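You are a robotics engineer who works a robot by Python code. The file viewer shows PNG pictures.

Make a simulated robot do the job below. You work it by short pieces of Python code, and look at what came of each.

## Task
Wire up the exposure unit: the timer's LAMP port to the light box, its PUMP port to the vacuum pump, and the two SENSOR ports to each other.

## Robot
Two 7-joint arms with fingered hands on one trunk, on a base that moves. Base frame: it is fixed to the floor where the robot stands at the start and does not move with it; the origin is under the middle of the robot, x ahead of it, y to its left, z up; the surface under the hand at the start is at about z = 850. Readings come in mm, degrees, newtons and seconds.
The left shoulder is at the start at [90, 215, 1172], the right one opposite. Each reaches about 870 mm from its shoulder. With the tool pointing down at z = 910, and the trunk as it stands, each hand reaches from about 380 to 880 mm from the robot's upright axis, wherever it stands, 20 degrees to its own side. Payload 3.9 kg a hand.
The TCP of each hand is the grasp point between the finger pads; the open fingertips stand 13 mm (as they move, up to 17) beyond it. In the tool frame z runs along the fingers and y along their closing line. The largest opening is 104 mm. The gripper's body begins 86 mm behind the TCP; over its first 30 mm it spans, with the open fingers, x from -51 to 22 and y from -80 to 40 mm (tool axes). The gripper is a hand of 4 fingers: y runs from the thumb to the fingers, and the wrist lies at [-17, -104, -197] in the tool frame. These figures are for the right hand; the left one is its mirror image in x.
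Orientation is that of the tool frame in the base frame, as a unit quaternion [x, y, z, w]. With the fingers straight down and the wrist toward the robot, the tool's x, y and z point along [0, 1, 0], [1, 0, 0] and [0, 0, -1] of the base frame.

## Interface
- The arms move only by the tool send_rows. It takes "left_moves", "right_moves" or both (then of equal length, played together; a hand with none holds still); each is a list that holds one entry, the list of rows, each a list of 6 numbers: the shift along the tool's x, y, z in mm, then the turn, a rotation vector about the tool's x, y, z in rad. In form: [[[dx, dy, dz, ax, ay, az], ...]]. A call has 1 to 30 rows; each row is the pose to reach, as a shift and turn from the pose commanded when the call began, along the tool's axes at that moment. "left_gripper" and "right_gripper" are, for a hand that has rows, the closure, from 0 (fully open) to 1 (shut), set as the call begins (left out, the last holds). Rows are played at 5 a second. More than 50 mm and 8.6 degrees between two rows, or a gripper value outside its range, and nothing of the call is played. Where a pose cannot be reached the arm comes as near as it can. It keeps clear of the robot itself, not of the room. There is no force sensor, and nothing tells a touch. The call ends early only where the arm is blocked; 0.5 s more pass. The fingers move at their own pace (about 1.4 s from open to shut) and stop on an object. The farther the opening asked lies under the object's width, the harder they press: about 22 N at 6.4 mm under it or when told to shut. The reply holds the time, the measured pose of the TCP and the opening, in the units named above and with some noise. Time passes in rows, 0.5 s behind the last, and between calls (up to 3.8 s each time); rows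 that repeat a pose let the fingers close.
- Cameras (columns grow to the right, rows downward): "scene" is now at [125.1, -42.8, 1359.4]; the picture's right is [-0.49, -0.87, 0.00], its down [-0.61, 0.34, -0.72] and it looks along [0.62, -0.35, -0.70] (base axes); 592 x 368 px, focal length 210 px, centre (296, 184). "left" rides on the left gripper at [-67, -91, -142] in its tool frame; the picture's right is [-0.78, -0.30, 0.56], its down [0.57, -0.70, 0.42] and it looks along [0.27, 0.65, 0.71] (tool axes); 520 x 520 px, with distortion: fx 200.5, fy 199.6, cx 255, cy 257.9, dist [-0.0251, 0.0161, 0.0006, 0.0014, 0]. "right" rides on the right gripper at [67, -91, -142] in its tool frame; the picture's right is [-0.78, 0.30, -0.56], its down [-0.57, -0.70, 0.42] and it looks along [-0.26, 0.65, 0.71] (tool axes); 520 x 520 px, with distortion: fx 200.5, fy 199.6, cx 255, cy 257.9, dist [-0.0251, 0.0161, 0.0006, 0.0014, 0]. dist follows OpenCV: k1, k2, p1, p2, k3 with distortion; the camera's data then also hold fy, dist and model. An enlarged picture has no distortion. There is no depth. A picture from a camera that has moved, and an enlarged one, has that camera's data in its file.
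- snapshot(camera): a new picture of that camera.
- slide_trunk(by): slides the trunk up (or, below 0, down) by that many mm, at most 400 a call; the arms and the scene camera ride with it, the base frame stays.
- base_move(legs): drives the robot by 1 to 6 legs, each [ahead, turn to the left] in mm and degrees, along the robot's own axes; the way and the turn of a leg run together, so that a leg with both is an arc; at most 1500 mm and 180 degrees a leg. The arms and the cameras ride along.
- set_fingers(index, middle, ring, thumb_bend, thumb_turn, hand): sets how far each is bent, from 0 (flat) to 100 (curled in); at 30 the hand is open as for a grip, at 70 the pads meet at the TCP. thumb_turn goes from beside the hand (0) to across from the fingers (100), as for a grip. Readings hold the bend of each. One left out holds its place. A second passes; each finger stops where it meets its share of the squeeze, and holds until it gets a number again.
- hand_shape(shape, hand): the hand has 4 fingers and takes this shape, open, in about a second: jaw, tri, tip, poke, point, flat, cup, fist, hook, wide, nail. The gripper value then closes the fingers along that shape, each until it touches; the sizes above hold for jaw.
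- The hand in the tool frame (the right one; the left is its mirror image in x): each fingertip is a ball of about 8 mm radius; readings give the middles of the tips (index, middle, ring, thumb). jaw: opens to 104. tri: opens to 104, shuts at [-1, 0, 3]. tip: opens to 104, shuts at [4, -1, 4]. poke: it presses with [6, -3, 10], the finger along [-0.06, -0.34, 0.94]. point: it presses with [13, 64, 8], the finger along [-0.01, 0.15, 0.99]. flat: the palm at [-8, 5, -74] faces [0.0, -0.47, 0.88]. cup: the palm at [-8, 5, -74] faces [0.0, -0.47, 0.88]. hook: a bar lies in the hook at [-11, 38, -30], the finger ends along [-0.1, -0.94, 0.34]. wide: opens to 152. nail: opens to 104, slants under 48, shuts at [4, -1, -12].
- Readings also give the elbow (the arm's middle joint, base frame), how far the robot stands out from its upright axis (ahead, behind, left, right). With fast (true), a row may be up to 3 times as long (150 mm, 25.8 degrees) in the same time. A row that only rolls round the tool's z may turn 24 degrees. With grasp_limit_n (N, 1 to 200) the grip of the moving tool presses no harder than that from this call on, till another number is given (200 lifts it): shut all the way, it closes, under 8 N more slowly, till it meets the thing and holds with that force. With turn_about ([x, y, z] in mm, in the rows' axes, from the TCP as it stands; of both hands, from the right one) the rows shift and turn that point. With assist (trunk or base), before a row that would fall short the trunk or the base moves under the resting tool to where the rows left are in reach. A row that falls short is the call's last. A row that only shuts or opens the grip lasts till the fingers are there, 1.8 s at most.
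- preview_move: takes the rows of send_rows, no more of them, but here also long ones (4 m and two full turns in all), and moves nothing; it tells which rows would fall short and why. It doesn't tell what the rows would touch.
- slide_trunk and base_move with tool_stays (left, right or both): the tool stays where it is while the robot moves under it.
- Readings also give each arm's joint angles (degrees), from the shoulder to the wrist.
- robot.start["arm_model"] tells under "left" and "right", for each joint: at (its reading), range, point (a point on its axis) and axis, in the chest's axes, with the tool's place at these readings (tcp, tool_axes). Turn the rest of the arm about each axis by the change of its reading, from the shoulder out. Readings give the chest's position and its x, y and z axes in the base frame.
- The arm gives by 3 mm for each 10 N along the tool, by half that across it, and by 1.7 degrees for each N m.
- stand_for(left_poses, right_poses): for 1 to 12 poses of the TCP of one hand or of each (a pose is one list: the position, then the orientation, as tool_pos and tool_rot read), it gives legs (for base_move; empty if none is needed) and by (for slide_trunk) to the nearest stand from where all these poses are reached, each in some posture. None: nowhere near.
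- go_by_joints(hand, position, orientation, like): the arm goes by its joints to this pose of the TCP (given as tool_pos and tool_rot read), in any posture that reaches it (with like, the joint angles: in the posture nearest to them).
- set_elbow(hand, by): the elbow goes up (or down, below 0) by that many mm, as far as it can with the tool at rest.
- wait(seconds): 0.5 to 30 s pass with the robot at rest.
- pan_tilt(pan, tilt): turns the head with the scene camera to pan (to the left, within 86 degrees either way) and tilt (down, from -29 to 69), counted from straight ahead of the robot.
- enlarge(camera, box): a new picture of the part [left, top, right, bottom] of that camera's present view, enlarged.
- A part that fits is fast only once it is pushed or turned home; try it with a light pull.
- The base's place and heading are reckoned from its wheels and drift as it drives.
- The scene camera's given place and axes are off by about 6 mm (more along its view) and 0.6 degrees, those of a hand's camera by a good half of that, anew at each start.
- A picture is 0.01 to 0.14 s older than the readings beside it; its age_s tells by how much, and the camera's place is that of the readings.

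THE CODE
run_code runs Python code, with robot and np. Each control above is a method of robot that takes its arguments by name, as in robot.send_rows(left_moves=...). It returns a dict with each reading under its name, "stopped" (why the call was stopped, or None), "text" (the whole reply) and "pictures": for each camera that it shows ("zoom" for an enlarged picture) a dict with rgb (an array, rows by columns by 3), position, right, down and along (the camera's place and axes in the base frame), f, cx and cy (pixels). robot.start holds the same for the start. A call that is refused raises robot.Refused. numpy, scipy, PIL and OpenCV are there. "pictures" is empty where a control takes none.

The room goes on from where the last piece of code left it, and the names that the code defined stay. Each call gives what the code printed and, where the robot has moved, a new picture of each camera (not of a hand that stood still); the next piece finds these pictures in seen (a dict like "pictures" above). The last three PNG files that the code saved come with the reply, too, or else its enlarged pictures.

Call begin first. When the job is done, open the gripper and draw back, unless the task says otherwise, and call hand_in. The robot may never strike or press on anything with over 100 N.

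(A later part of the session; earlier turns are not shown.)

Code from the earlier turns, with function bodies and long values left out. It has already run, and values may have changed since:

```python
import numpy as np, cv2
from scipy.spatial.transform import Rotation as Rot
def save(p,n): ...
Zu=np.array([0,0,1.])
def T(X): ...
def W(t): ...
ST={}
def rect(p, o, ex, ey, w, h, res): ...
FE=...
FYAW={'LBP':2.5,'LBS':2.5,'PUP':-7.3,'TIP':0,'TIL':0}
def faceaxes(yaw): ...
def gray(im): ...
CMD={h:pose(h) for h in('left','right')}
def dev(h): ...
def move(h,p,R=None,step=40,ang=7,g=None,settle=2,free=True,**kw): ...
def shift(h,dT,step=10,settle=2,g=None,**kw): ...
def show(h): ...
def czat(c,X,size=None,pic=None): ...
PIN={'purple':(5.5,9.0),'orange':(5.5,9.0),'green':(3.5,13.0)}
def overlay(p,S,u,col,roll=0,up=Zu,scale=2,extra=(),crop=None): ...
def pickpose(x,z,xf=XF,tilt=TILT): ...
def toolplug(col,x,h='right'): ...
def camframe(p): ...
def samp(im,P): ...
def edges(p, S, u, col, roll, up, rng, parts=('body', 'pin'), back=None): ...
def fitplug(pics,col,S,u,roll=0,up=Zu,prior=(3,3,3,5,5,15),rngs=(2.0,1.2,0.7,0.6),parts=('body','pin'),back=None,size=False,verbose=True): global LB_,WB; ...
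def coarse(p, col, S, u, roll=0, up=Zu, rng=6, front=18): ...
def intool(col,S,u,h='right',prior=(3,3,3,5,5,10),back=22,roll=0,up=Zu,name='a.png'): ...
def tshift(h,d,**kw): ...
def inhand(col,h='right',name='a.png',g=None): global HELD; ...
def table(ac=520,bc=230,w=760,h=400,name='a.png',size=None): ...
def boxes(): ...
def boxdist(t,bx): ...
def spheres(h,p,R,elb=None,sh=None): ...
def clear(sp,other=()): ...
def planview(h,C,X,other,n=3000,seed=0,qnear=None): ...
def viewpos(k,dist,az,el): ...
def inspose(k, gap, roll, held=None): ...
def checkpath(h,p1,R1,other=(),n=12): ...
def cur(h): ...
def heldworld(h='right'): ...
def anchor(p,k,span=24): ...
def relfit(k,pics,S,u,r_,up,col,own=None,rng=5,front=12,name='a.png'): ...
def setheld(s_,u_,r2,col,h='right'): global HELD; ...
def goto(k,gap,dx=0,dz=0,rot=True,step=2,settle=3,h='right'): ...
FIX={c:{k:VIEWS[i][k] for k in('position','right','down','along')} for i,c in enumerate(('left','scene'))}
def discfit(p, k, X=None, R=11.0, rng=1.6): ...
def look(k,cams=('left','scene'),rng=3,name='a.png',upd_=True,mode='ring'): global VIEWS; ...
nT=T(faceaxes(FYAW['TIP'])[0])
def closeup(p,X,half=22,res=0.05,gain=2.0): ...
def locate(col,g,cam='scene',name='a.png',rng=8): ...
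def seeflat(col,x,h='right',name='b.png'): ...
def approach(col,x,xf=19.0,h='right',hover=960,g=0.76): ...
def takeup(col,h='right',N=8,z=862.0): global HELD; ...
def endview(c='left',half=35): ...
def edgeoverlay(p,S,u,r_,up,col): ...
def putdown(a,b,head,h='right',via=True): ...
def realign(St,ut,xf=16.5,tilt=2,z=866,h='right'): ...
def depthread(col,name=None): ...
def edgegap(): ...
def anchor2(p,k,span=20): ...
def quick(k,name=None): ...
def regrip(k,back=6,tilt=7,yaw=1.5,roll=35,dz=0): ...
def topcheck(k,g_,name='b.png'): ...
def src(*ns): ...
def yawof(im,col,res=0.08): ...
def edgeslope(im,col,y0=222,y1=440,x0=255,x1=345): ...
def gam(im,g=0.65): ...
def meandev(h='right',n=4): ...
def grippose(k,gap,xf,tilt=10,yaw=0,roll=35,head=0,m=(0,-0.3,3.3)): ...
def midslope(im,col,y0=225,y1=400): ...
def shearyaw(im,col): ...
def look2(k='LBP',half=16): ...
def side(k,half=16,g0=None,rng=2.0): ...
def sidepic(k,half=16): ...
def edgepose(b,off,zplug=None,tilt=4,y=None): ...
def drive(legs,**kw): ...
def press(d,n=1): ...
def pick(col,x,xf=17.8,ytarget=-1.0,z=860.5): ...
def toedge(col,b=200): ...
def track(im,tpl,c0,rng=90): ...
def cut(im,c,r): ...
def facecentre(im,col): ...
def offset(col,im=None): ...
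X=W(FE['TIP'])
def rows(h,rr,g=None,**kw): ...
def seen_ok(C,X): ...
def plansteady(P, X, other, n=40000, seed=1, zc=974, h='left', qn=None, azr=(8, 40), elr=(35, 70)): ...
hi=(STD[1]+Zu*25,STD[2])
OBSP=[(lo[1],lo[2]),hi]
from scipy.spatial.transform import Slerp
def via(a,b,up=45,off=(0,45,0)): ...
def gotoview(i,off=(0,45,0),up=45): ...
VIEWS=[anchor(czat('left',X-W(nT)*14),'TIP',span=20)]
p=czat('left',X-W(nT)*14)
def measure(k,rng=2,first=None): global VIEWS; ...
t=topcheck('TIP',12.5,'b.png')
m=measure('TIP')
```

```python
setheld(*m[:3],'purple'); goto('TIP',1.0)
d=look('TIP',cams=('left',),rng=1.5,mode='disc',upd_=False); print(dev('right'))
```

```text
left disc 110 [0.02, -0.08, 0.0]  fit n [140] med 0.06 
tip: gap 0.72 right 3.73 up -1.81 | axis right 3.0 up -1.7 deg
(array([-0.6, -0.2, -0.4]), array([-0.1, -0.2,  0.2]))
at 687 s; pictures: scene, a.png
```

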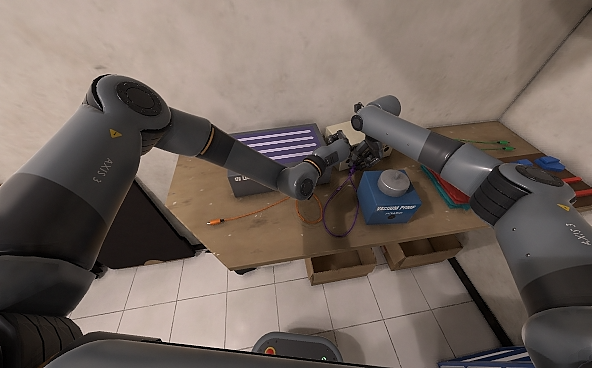

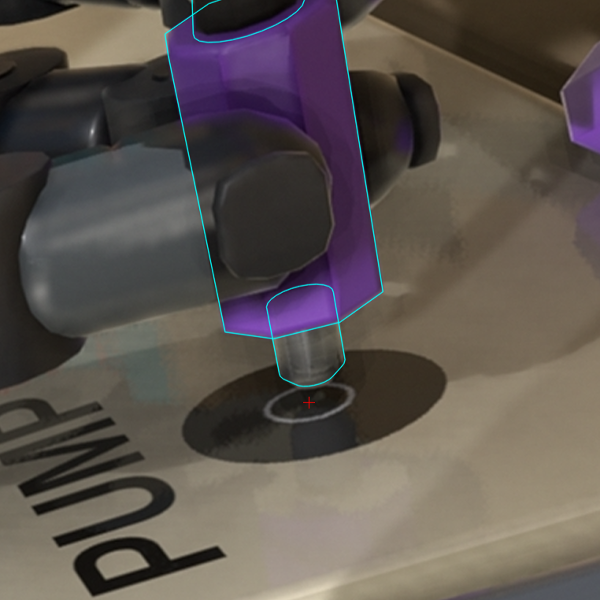

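```python
m=measure('TIP'); t=topcheck('TIP',10.5,'b.png'); print('yaw',shearyaw(t,'purple'))
```

```text
[ring 0.59 disc 111 0.12] [39. 42. 24.  0.] [ 2. 16. 36.  0.] True
[ring 0.00 disc 4 0.06]  fit n [113, 83] med 0.06 
tip: gap 1.03 right 0.19 up -0.75 | axis right 0.5 up -1.0 deg
yaw 0.0
at 690 s; pictures: scene, left, a.png, b.png
```

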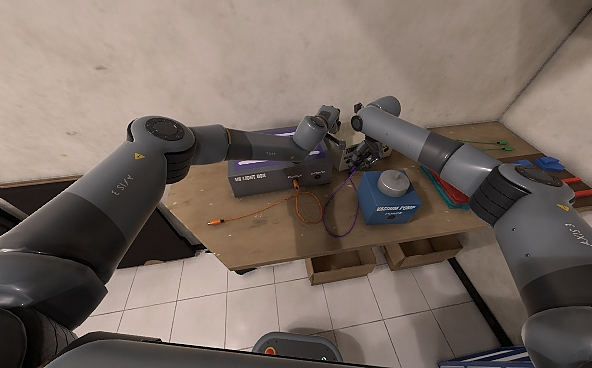

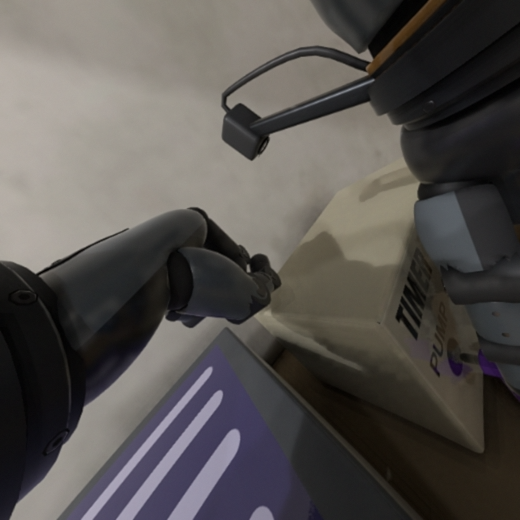

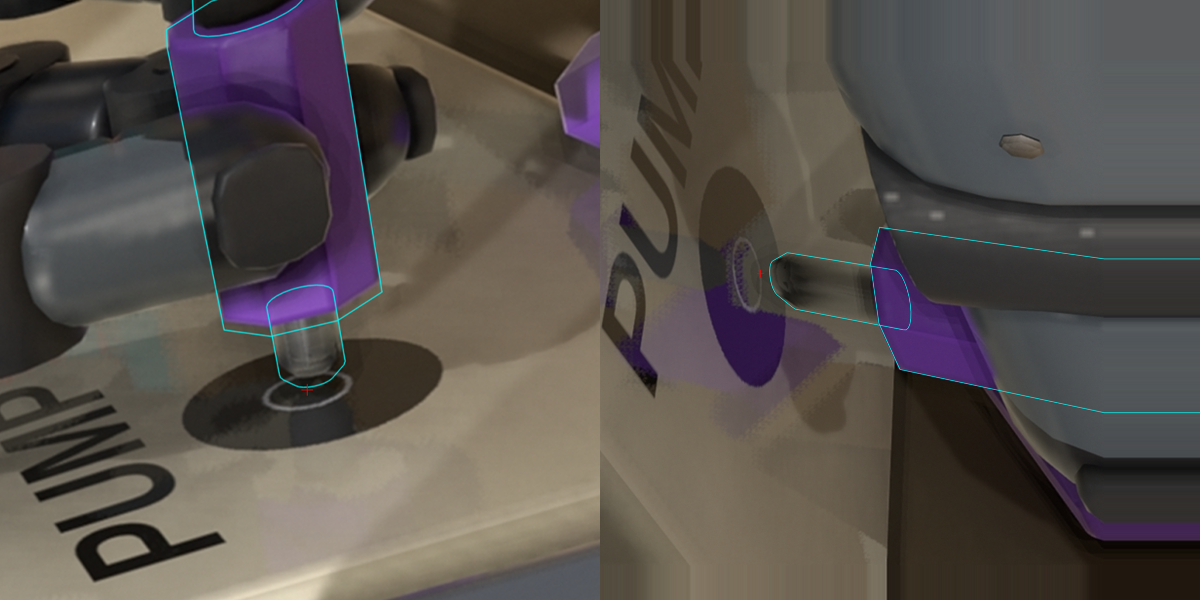

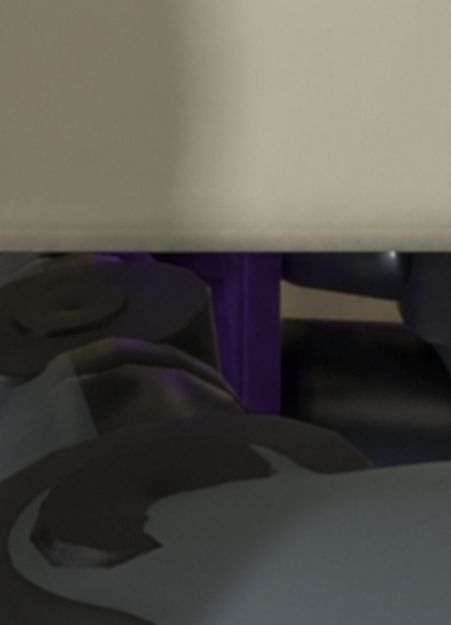

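```python
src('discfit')
def discscore(p,k,span=12,R=11.0):
    n,ex=faceaxes(FYAW[k]); res=0.2; im=gray(rect(p,W(FE[k]),ex,-Zu,2*(span+R+4),2*(span+R+4),res)).astype(np.float32); L=np.log(im+8)
    r=int((R+3)/res); yy,xx=np.mgrid[-r:r+1,-r:r+1]; rr=np.hypot(xx,yy)*res
    ker=((rr>R+0.1)&(rr<R+1.0)).astype(np.float32); k2=((rr<R-0.1)&(rr>R-1.0)).astype(np.float32); ker=ker/ker.sum()-k2/k2.sum()
    m=cv2.matchTemplate(L,ker,cv2.TM_CCORR); _,v,_,l=cv2.minMaxLoc(m); c=(np.array(m.shape[::-1])-1)/2
    return ex*(l[0]-c[0])*res-Zu*(l[1]-c[1])*res,v
def anchor2(p,k,span=14):
    d0,v=discscore(p,k,span); q=dict(p); q['position']=p['position']-d0; d,m=discfit(q,k,rng=1.2)
    if m>20: q['position']=q['position']-d
    print('[disc %.2f %d %.2f]'%(v,m,np.linalg.norm(d)),end=' '); return q
Q=[anchor2(v,'TIP') for v in VIEWS]; S,u,r_,up,col=heldworld(); m=relfit('TIP',Q,S,u,r_,up,col,rng=2.5)
```

```text
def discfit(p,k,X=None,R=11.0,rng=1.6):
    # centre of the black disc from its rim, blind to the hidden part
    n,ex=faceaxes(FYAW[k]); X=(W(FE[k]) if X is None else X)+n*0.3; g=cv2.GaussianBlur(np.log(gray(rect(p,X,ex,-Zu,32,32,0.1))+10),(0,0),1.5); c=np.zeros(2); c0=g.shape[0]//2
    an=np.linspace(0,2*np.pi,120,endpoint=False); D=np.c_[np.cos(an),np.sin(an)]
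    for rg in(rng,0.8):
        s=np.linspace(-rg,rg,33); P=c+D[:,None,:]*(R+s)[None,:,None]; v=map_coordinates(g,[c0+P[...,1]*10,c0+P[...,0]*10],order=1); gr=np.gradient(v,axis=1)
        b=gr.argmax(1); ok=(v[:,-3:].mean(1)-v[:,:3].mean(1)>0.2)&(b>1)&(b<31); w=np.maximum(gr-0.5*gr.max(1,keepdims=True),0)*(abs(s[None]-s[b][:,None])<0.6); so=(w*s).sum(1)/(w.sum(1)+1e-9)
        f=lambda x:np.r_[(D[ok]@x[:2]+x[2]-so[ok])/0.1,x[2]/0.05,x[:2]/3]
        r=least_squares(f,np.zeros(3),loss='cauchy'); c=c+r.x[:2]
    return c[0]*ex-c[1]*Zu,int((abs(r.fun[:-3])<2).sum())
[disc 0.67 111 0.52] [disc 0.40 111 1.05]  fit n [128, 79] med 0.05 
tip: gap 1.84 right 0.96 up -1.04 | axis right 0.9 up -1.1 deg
at 690 s; pictures: a.png
```

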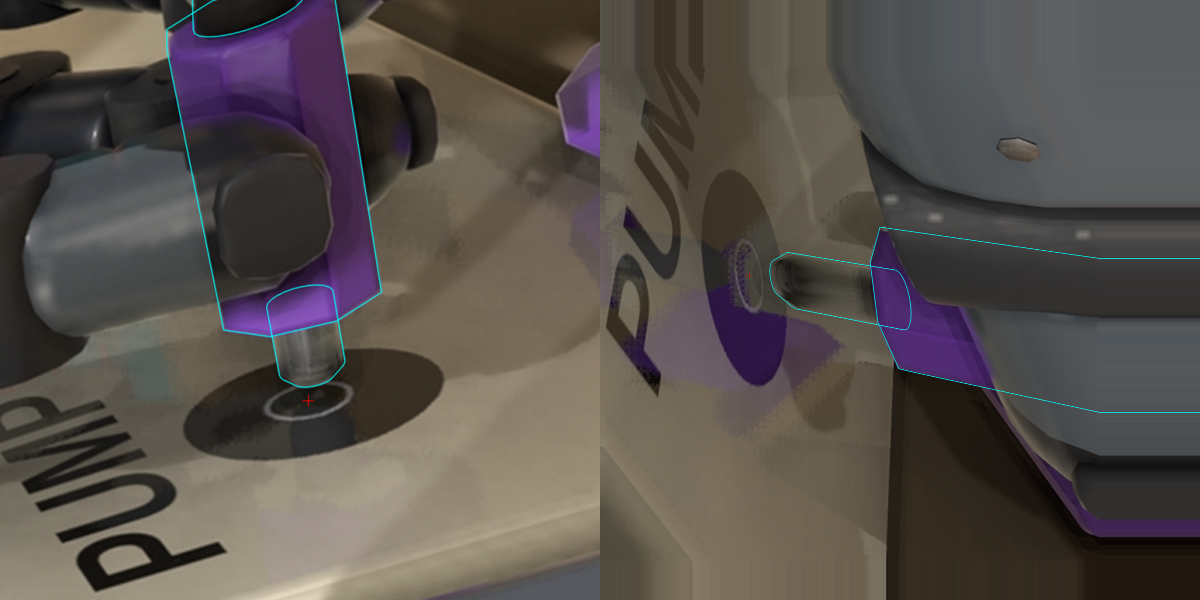

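```python
setheld(*m[:3],'purple'); goto('TIP',0.6,rot=False,dx=0.1,dz=-0.1); m=measure('TIP'); print(dev('right'))
```

```text
[disc 0.40 110 1.04] [ 9. 17. 36.  0.] [36. 41. 24.  0.] True
[disc 0.69 110 0.56]  fit n [139, 76] med 0.07 
tip: gap -0.04 right -0.52 up 1.31 | axis right -0.8 up 0.4 deg
(array([-1.7,  1.2,  1.2]), array([-0.2, -0.4,  0.3]))
at 695 s; pictures: scene, left, a.png
```

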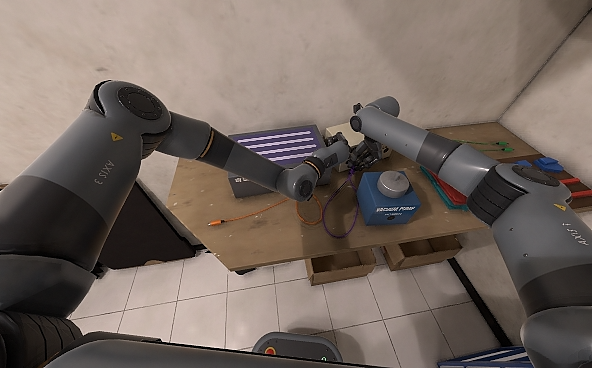

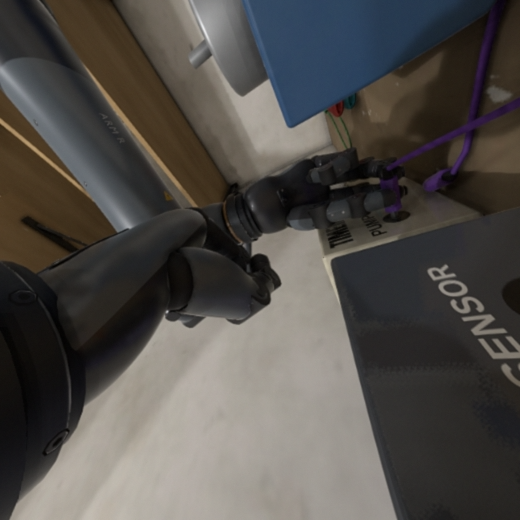

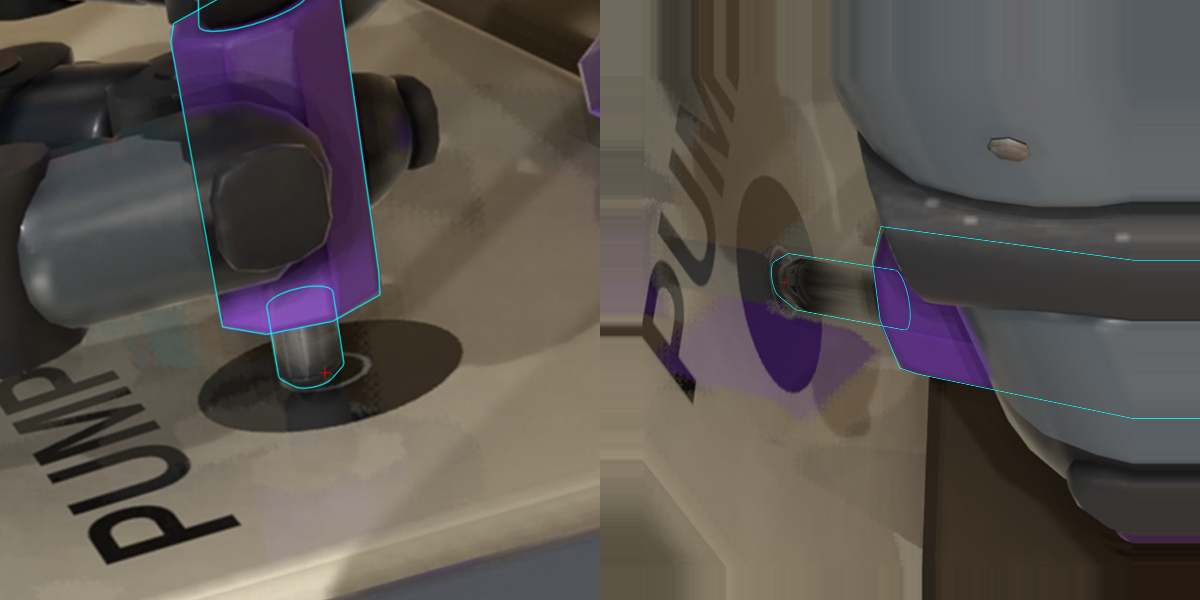

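```python
nT_,exT=faceaxes(FYAW['TIP'])
def lowfit(k,half=16,rng=2.0,g0=None,lat=0.0):
    # low view; the plug is taken to be lat mm right of the axis. Gives the shoulder gap and the tip's height error
    S,u,r_,up,col=heldworld(); n,ex=faceaxes(FYAW[k]); q=anchor2(czat('left',W(FE[k])-n*12),k)
    if g0 is not None: S=W(FE[k])-n*g0; u=n
    s1=coarse(q,col,S,u,r_,up,rng=rng,front=6); s_,u_,r2=fitplug([q],col,s1,u,r_,up,prior=(3,3,3,0.5,3,5),rngs=(1.2,0.7,0.6),parts=('body',),verbose=False)
    o=q['position']; dd=s_-o; s2=o+dd*((W(FE[k])+ex*lat-o)@ex)/(dd@ex); e=s2-W(FE[k]); g=-e@n
    print('gap %.2f (in %.2f) up at face %.2f pitch %.1f'%(g,PIN[col][1]-g,e[2]+u_[2]*g,np.degrees(u_[2])),'cam',np.round(T(q['position'])-T(FIX['left']['position']),1).tolist(),'dev',dev('right')[0],ST['right_gripper_width'])
    return g,e[2]+u_[2]*g,closeup(q,W(FE[k])-n*10,half=half,res=half/300,gain=2.2)
L=[lowfit('TIP')]
shift('right',T(-Zu*0.9+exT*0.35),settle=3); L.append(lowfit('TIP'))
shift('right',T(nT_*1.0-Zu*np.clip(L[-1][1]*0.6,-0.5,0.5)),settle=3); L.append(lowfit('TIP'))
save(np.hstack([l[2] for l in L]),'a.png')
```

```text
[disc 0.69 109 0.56] gap 8.94 (in 0.06) up at face 1.04 pitch -0.4 cam [0.0, -0.0, -0.0] dev [-1.7  1.2  1.2] 4.6
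[disc 0.68 110 0.59] gap 9.41 (in -0.41) up at face -0.30 pitch -0.6 cam [0.0, -0.4, -0.0] dev [-1.3 -0.3 -0.4] 4.6
[disc 0.67 109 0.47] gap 8.92 (in 0.08) up at face -0.09 pitch -0.9 cam [0.1, -0.6, -0.1] dev [-1.   0.1 -0.2] 4.6
at 697 s; pictures: scene, a.png
```

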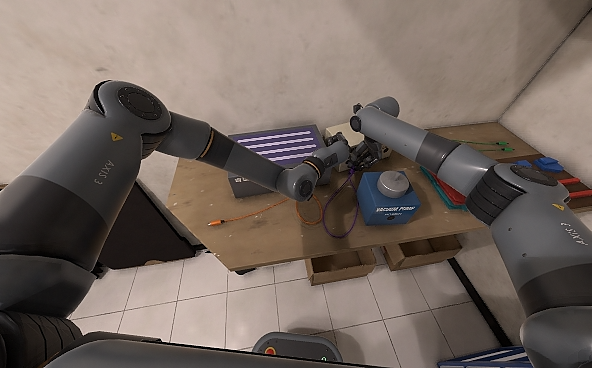

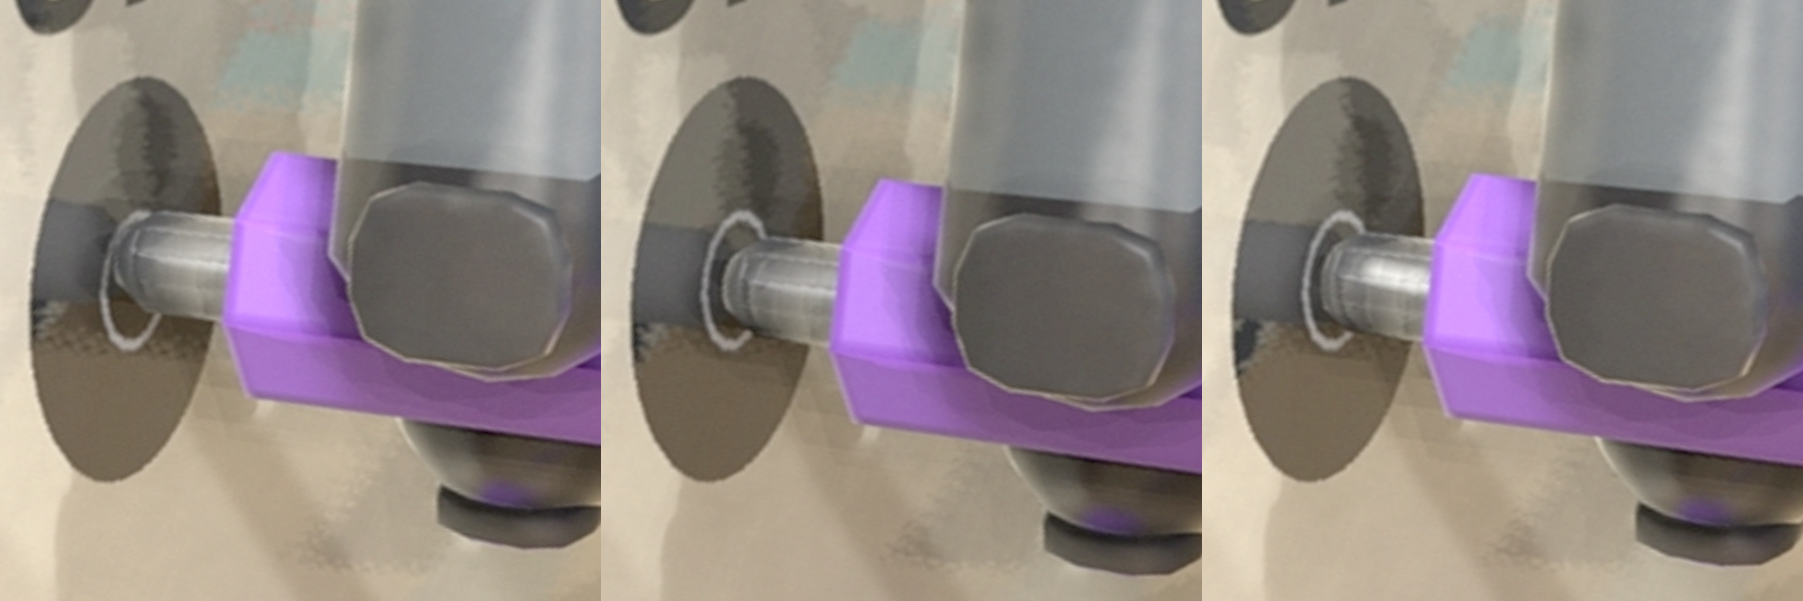

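```python
L=[L[-1]]
for i in range(5):
    shift('right',T(nT_*1.0-Zu*np.clip(L[-1][1]*0.5,-0.3,0.3)),settle=3); L.append(lowfit('TIP',g0=L[-1][0]-0.7))
    if L[-1][0]<5.6 or -dev('right')[0]@T(nT_)>3.2: break
t=topcheck('TIP',L[-1][0],'b.png'); print('yaw',shearyaw(t,'purple'))
save(np.hstack([l[2][:,:450] for l in L[-4:]]),'a.png')
```

```text
[disc 0.68 111 0.59] gap 8.70 (in 0.30) up at face -0.13 pitch -0.4 cam [-0.1, -0.6, -0.0] dev [-1.9  0.2 -0.6] 4.6
[disc 0.65 104 0.60] gap 7.58 (in 1.42) up at face -0.11 pitch -0.8 cam [-0.2, -0.9, 0.2] dev [-1.7  0.2  0.3] 4.3
[disc 0.62 101 0.52] gap 6.82 (in 2.18) up at face -0.03 pitch -1.2 cam [-0.2, -1.1, 0.2] dev [-2.3 -1.   0.7] 4.3
[disc 0.62 101 0.53] gap 6.79 (in 2.21) up at face -0.04 pitch -1.1 cam [-0.2, -1.0, 0.2] dev [-3.2 -1.1  0.7] 4.3
yaw 0.0
at 701 s; pictures: scene, b.png, a.png
```

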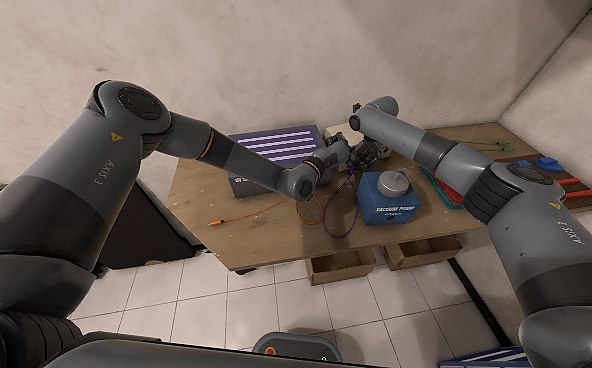

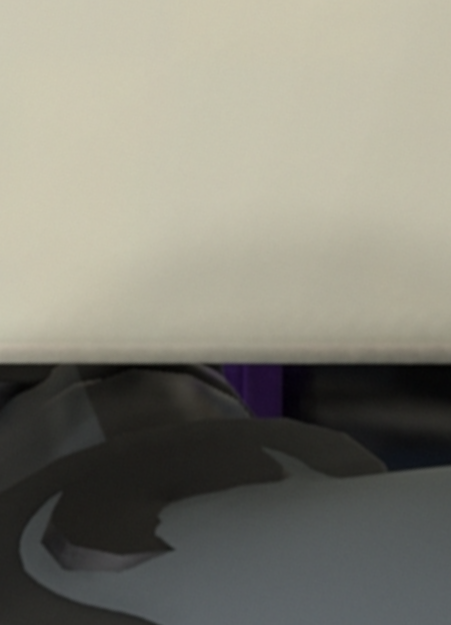

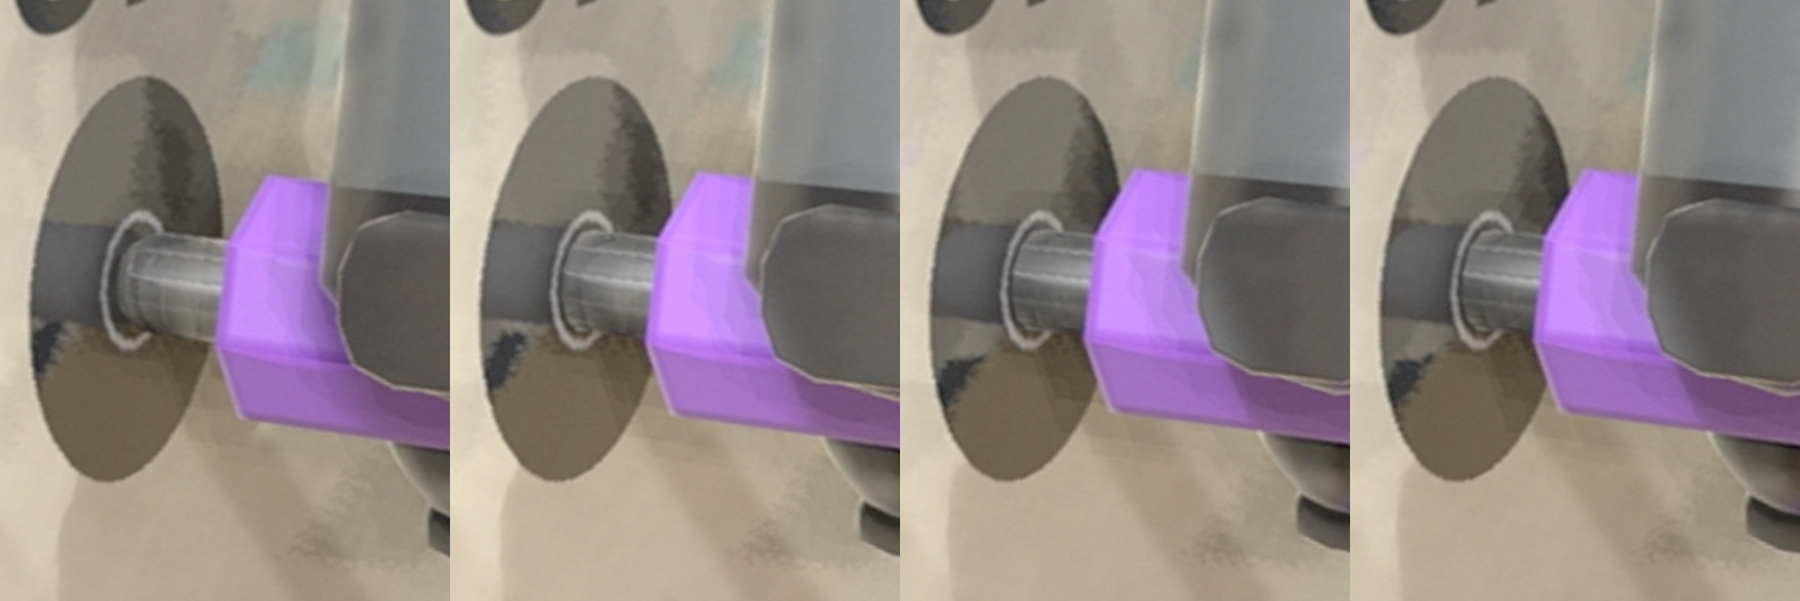

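```python
shift('right',T(-nT_*0.8),settle=1)
OBSP[1]=hi; gotoview(1); print(T(CMD['left'][0]),dev('left'))
for i in range(12):
    shift('left',(0,0,-3),settle=2); d=dev('left')[0]; print(T(CMD['left'][0]).round(1),d,ST['left_fingertips'][3],ST['left_bend'])
    if d[2]>3.0: break
p=czat('scene',W((700,-40,980)),size=90); save(gam(p['rgb'],0.8),'a.png')
```

```text
[40. 41. 25.  0.] [-0. 17. 36.  0.] True
[742.9 -10.2 984.1] (array([-1.2, -0.9, -0.7]), array([-0.2,  0. ,  0. ]))
[742.9 -10.2 981.1] [-1.8 -0.4  1.5] [-20.8, 16.4, -18.3] [100.0, 100.0, 100.0, 84.0, 84.0]
[742.9 -10.2 978.1] [-0.3 -1.7  0.9] [-20.8, 16.4, -18.3] [100.0, 100.0, 100.0, 84.0, 84.0]
[742.9 -10.2 975.1] [-0.4 -0.4 -0.2] [-20.8, 16.4, -18.3] [100.0, 100.0, 100.0, 84.0, 84.0]
[742.9 -10.2 972.1] [ 0.7 -0.6  0.6] [-20.8, 16.4, -18.3] [100.0, 100.0, 100.0, 84.0, 84.0]
[742.9 -10.2 969.1] [-0.9 -0.3  1.9] [-20.8, 16.4, -18.3] [100.0, 100.0, 100.0, 84.0, 84.0]
[742.9 -10.2 966.1] [ 0.6 -0.3  3.3] [-21.3, 16.9, -19.0] [100.0, 100.0, 100.0, 85.0, 84.0]
at 709 s; pictures: scene, left, a.png
```

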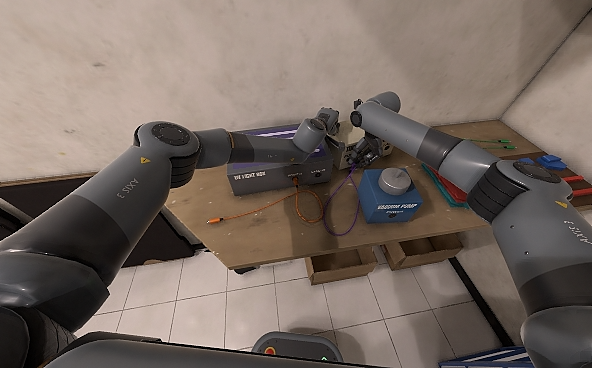

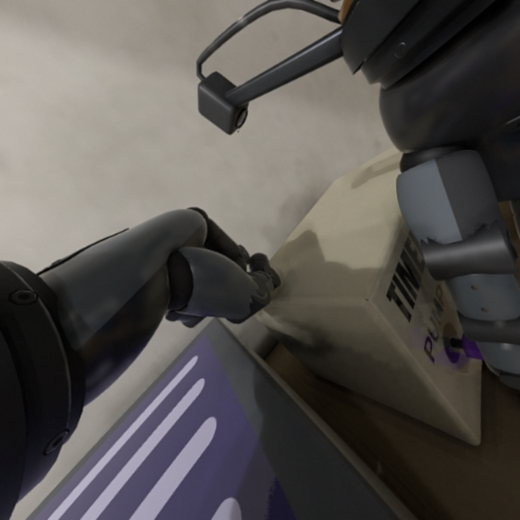

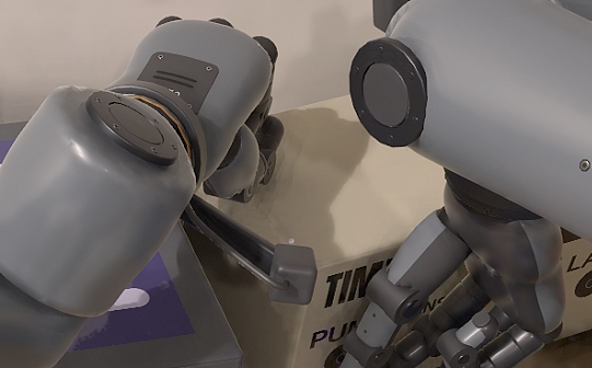

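```python
for i in range(4):
    shift('left',(0,0,-2),settle=2); d=dev('left')[0]; print(T(CMD['left'][0]).round(1),d,ST['left_fingertips'][3],ST['left_bend'])
    if d[2]>7.0: break
def hifit(k,g0,half=16,rng=2.0):
    S,u,r_,up,col=heldworld(); n,ex=faceaxes(FYAW[k]); p=czat('left',W(FE[k])-n*6); q=anchor2(p,k); S=W(FE[k])-n*g0
    # slide the model along the socket's axis until its front edge fits
    d=S-q['position']; d/=np.linalg.norm(d); e2=np.cross(d,n); e2/=np.linalg.norm(e2); e2*=-np.sign(e2[2]); 
    im=rect(q,W(FE[k])-n*6,-n,e2,2*half,2*half,half/300)
    print('cam',np.round(T(q['position']-p['position']),1).tolist(),'dev R',dev('right')[0],'L',dev('left')[0],ST['right_gripper_width'])
    im=np.clip(255*(im/255.)**0.6*1.15,0,255).astype(np.uint8)
    for gp in range(0,10):
        x=int(300+(gp-6)/(half/300)); cv2.line(im,(x,560),(x,600),(255,255,0),1); cv2.putText(im,str(gp),(x-4,555),0,0.4,(255,255,0),1)
    return im
ims=[hifit('TIP',6.8)]
for i in range(3):
    shift('right',T(nT_*1.0),settle=3); ims.append(hifit('TIP',6))
save(np.hstack([i[:,:450] for i in ims]),'a.png')
```

```text
dev left [ 0.3 -0.1  4.8] [-0.3  0.3  0.1]
[742.9 -10.2 964.1] [ 0.3 -0.1  4.8] [-21.3, 16.9, -19.0] [100.0, 100.0, 100.0, 85.0, 84.0]
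dev left [-0.3 -0.2  4.7] [-0.4  0.1  0.1]
[742.9 -10.2 962.1] [-0.3 -0.2  4.7] [-20.7, 17.5, -18.5] [100.0, 100.0, 100.0, 86.0, 84.0]
dev left [-0.7 -0.4  6.4] [-0.6  0.2 -0.1]
[742.9 -10.2 960.1] [-0.7 -0.4  6.4] [-20.4, 17.7, -19.8] [100.0, 100.0, 100.0, 86.0, 84.0]
dev left [-1.4 -1.1  8.9] [-0.5  0.3  0.1]
[742.9 -10.2 958.1] [-1.4 -1.1  8.9] [-20.4, 17.7, -19.8] [100.0, 100.0, 100.0, 87.0, 85.0]
[disc 0.44 110 0.98] cam [0.2, -0.9, -0.5] dev R [-2.2  1.2  1.6] L [-1.4 -1.1  8.9] 4.4
[disc 0.44 108 1.03] cam [0.2, -1.1, -0.7] dev R [-2.9  1.   0.1] L [-1.7 -1.6  9.3] 4.3
[disc 0.45 109 0.98] cam [0.3, -1.3, -0.9] dev R [-3.3  0.6  0.1] L [-1.4 -2.5  8.7] 4.3
dev right [-4.1  0.1  2.1] [-0.3 -0.3  0.3]
[disc 0.46 109 1.03] cam [0.3, -1.3, -0.8] dev R [-4.1  0.1  2.1] L [-1.2 -2.7  8.7] 4.3
at 716 s; pictures: scene, a.png
```

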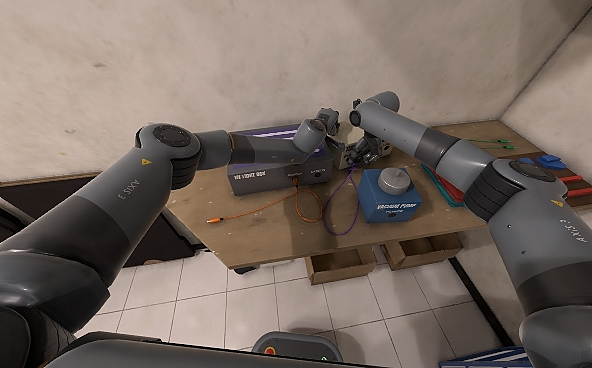

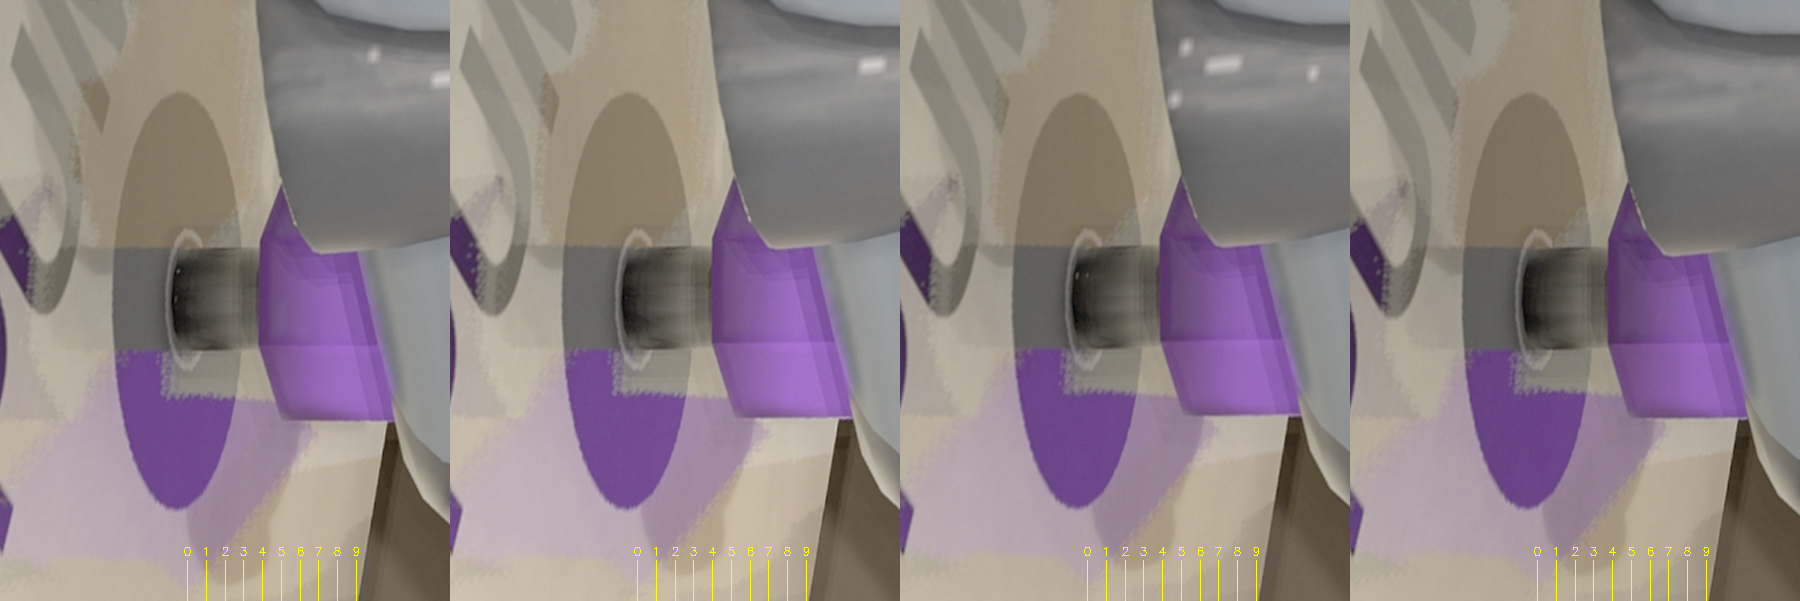

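```python
p=czat('left',W((645,-75,960)),size=170); save(cv2.resize(gam(p['rgb'],0.6),None,fx=1.7,fy=1.7,interpolation=cv2.INTER_CUBIC),'a.png')
p=czat('right',W((645,-80,965)),size=170); save(cv2.resize(gam(p['rgb'],0.7),None,fx=1.7,fy=1.7,interpolation=cv2.INTER_CUBIC),'b.png')
p=czat('scene',W((650,-100,930)),size=50); save(cv2.resize(gam(p['rgb'],0.7),None,fx=1.7,fy=1.7,interpolation=cv2.INTER_CUBIC),'c.png'); print(CMD['right'][1].T@nT_)
```

```text
[ 1. -0.  0.]
at 716 s; pictures: a.png, b.png, c.png
```

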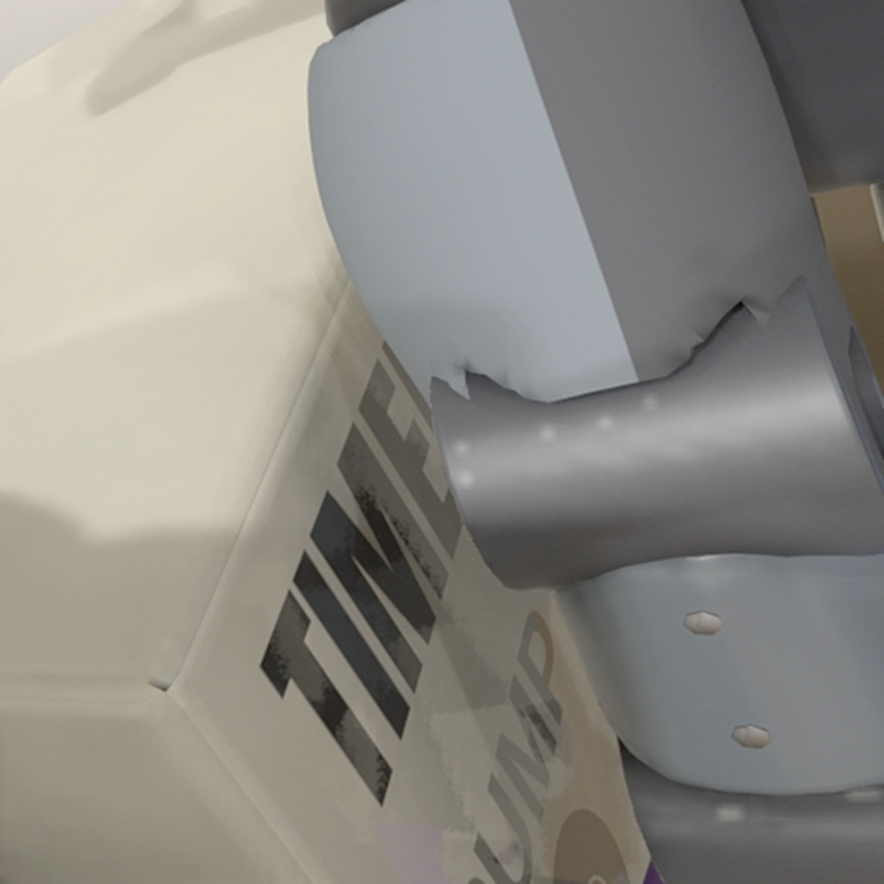

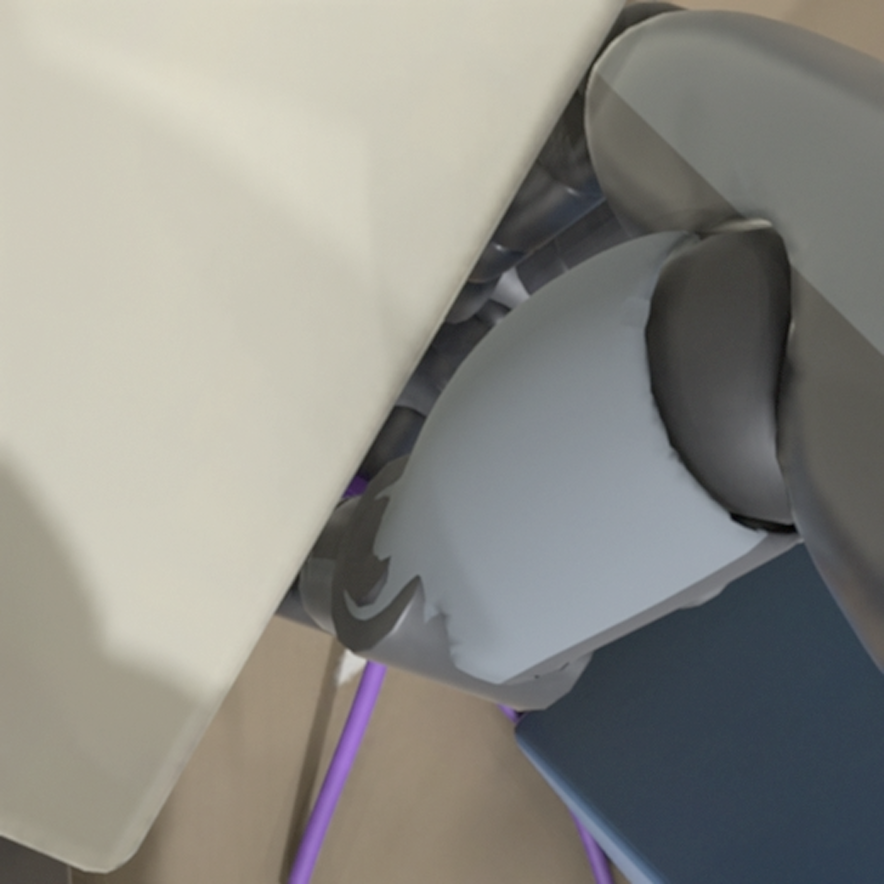

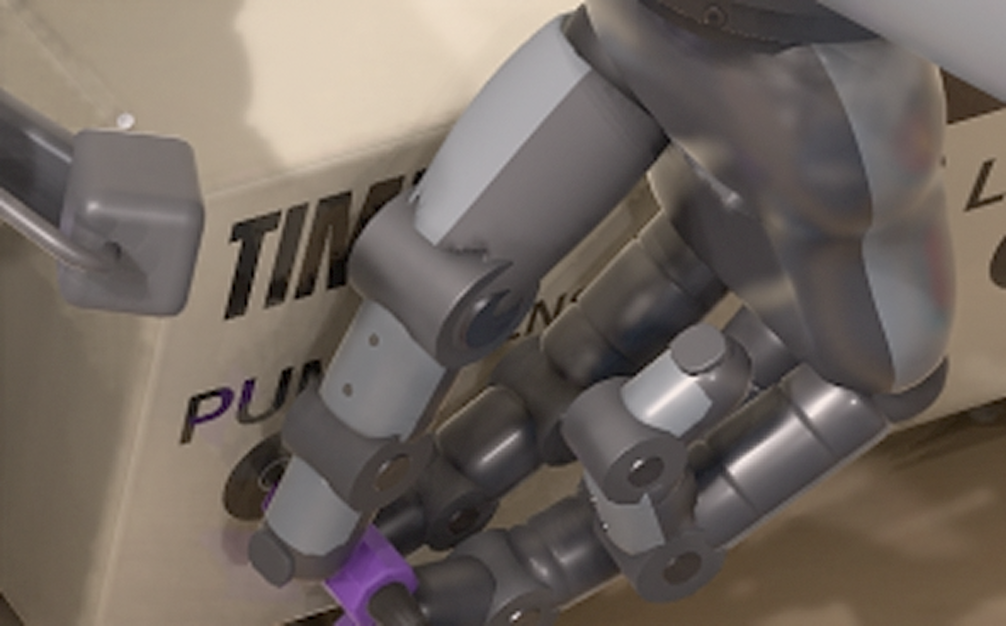

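```python
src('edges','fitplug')
def socketfit(k,pics,g0,r_=None,name='a.png',yaw0=0,pit0=0,prior=3):
    # plug with its pin in the socket: gap, yaw (tail right +), pitch (tail down +)
    n,ex=faceaxes(FYAW[k]); _,_,r0,up,col=heldworld(); r_=r0 if r_ is None else r_
    u=n-ex*np.radians(yaw0)+Zu*np.radians(pit0); u/=np.linalg.norm(u); S=W(FE[k])+n*1.0-u*(g0+1.0)
    s_,u_,r2=fitplug(pics,col,S,u,r_,up,prior=(1.0,1.0,1.0,prior,prior,6),rngs=(1.8,1.2,0.7,0.6),parts=('body',))
    e=s_-W(FE[k]); g=-e@n; f=e+u_*g
    print('gap %.2f at face right %.2f up %.2f | tail right %.1f tail down %.1f roll %.0f'%(g,f@ex,f[2],-np.degrees(u_@ex),np.degrees(u_[2]),r2))
    if name: save(np.hstack([overlay(p,s_,u_,col,r2,up,extra=[W(FE[k])],crop=36) for p in pics]),name)
    return g,-np.degrees(u_@ex),np.degrees(u_[2]),r2
Q=[anchor2(czat('left',X-nT_*10),'TIP'),anchor2(czat('scene',X-nT_*18),'TIP',span=5)]
socketfit('TIP',Q,6.5)
```

```text
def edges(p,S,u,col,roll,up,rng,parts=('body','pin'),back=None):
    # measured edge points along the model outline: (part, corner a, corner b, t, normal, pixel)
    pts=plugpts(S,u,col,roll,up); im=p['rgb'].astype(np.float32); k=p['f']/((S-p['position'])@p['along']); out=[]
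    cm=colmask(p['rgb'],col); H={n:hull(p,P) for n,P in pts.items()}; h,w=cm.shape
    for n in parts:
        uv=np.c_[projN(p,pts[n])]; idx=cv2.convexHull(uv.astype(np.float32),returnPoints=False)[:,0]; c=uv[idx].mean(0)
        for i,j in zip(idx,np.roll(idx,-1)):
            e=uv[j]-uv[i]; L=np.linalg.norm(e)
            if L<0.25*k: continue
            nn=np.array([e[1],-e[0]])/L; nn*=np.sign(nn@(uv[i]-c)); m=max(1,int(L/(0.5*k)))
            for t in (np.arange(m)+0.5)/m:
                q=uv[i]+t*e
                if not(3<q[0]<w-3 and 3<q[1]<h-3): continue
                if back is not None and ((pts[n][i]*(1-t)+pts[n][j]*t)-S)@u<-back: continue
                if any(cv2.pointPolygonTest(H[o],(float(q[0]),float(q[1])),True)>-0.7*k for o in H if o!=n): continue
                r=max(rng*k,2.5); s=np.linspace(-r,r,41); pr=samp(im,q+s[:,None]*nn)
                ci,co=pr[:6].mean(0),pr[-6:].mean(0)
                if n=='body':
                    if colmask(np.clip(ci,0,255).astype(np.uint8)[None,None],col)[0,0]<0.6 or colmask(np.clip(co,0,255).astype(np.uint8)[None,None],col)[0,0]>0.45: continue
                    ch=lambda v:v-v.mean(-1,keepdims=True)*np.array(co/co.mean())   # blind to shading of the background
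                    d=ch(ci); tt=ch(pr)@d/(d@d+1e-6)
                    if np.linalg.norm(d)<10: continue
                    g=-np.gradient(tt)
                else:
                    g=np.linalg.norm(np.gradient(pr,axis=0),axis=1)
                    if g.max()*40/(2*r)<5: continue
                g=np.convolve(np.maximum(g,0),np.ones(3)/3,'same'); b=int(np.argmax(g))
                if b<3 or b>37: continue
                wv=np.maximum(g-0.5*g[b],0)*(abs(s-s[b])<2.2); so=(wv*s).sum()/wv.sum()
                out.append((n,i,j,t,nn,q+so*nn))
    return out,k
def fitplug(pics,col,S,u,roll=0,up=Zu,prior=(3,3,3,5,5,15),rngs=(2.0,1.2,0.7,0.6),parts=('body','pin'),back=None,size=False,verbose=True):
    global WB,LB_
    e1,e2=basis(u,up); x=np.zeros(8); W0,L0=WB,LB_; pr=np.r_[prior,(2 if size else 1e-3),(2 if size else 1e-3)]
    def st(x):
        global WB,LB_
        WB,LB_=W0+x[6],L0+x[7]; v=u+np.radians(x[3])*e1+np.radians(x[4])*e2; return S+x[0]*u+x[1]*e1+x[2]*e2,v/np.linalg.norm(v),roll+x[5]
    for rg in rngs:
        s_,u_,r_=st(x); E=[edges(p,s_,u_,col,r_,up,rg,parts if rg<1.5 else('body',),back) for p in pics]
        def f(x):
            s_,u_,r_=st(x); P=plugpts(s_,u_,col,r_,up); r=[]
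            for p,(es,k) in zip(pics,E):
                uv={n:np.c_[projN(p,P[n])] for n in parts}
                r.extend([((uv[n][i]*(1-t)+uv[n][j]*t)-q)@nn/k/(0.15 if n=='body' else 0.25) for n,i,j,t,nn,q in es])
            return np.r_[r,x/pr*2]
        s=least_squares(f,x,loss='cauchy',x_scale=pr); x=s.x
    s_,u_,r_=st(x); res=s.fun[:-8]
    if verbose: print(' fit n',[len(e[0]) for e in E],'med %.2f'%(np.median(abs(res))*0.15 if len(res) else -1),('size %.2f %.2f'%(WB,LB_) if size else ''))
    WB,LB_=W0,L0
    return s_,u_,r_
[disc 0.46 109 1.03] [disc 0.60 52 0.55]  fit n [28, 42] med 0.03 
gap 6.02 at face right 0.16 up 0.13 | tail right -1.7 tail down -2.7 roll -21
at 716 s; pictures: a.png
```

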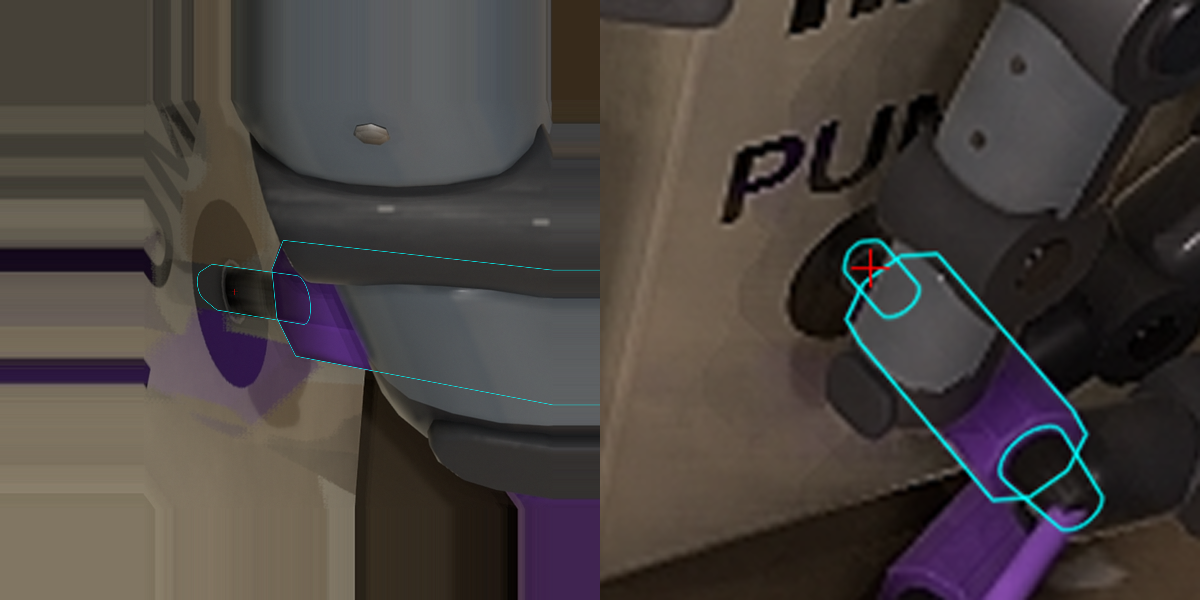

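```python
def sf(k,g0,name='a.png',**kw):
    n,ex=faceaxes(FYAW[k]); X=W(FE[k]); Q=[anchor2(czat('left',X-n*10),k),anchor2(czat('scene',X-n*18),k,span=5)]
    r=socketfit(k,Q,g0,name=name,**kw); print('    dev R',dev('right')[0],'L',dev('left')[0],ST['right_gripper_width']); return r
shift('right',T(-Zu*1.4+exT*0.7),settle=3); r=sf('TIP',6.0)
for i in range(2):
    shift('right',T(nT_*0.9+Zu*np.clip(r[2]*0.3,-0.7,0.7)-exT*np.clip(r[1]*0.3,-0.7,0.7)),settle=3); r=sf('TIP',r[0]-0.3)
    if r[0]<5: break
save(hifit('TIP',5),'b.png')
```

```text
dev right [-3.9  0.8  3.4] [-0.3 -0.3  0.3]
[disc 0.45 108 1.03] [disc 0.58 49 0.43]  fit n [23, 44] med 0.06 
gap 5.56 at face right 0.00 up 0.23 | tail right -0.3 tail down -2.6 roll -22
    dev R [-3.9  0.8  3.4] L [-1.1 -2.6  8.7] 4.7
dev right [-4.9  1.9  2.6] [-0.2 -0.3  0.5]
[disc 0.45 109 1.04] [disc 0.56 42 0.37]  fit n [21, 46] med 0.05 
gap 5.52 at face right 0.09 up 0.07 | tail right -1.4 tail down -1.4 roll -22
    dev R [-4.9  1.9  2.6] L [-1.  -2.5  8.8] 4.7
dev right [-5.   0.   2.3] [-0.1 -0.2  0.5]
[disc 0.43 106 1.13] [disc 0.65 53 0.32]  fit n [24, 46] med 0.05 
gap 5.15 at face right 0.07 up 0.39 | tail right 0.4 tail down -0.7 roll -20
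    dev R [-5.   0.   2.3] L [-1.  -2.6  8.9] 4.7
[disc 0.43 105 1.12] cam [0.3, -1.3, -0.7] dev R [-5.   0.   2.3] L [-1.  -2.6  8.9] 4.7
at 718 s; pictures: scene, a.png, b.png
```

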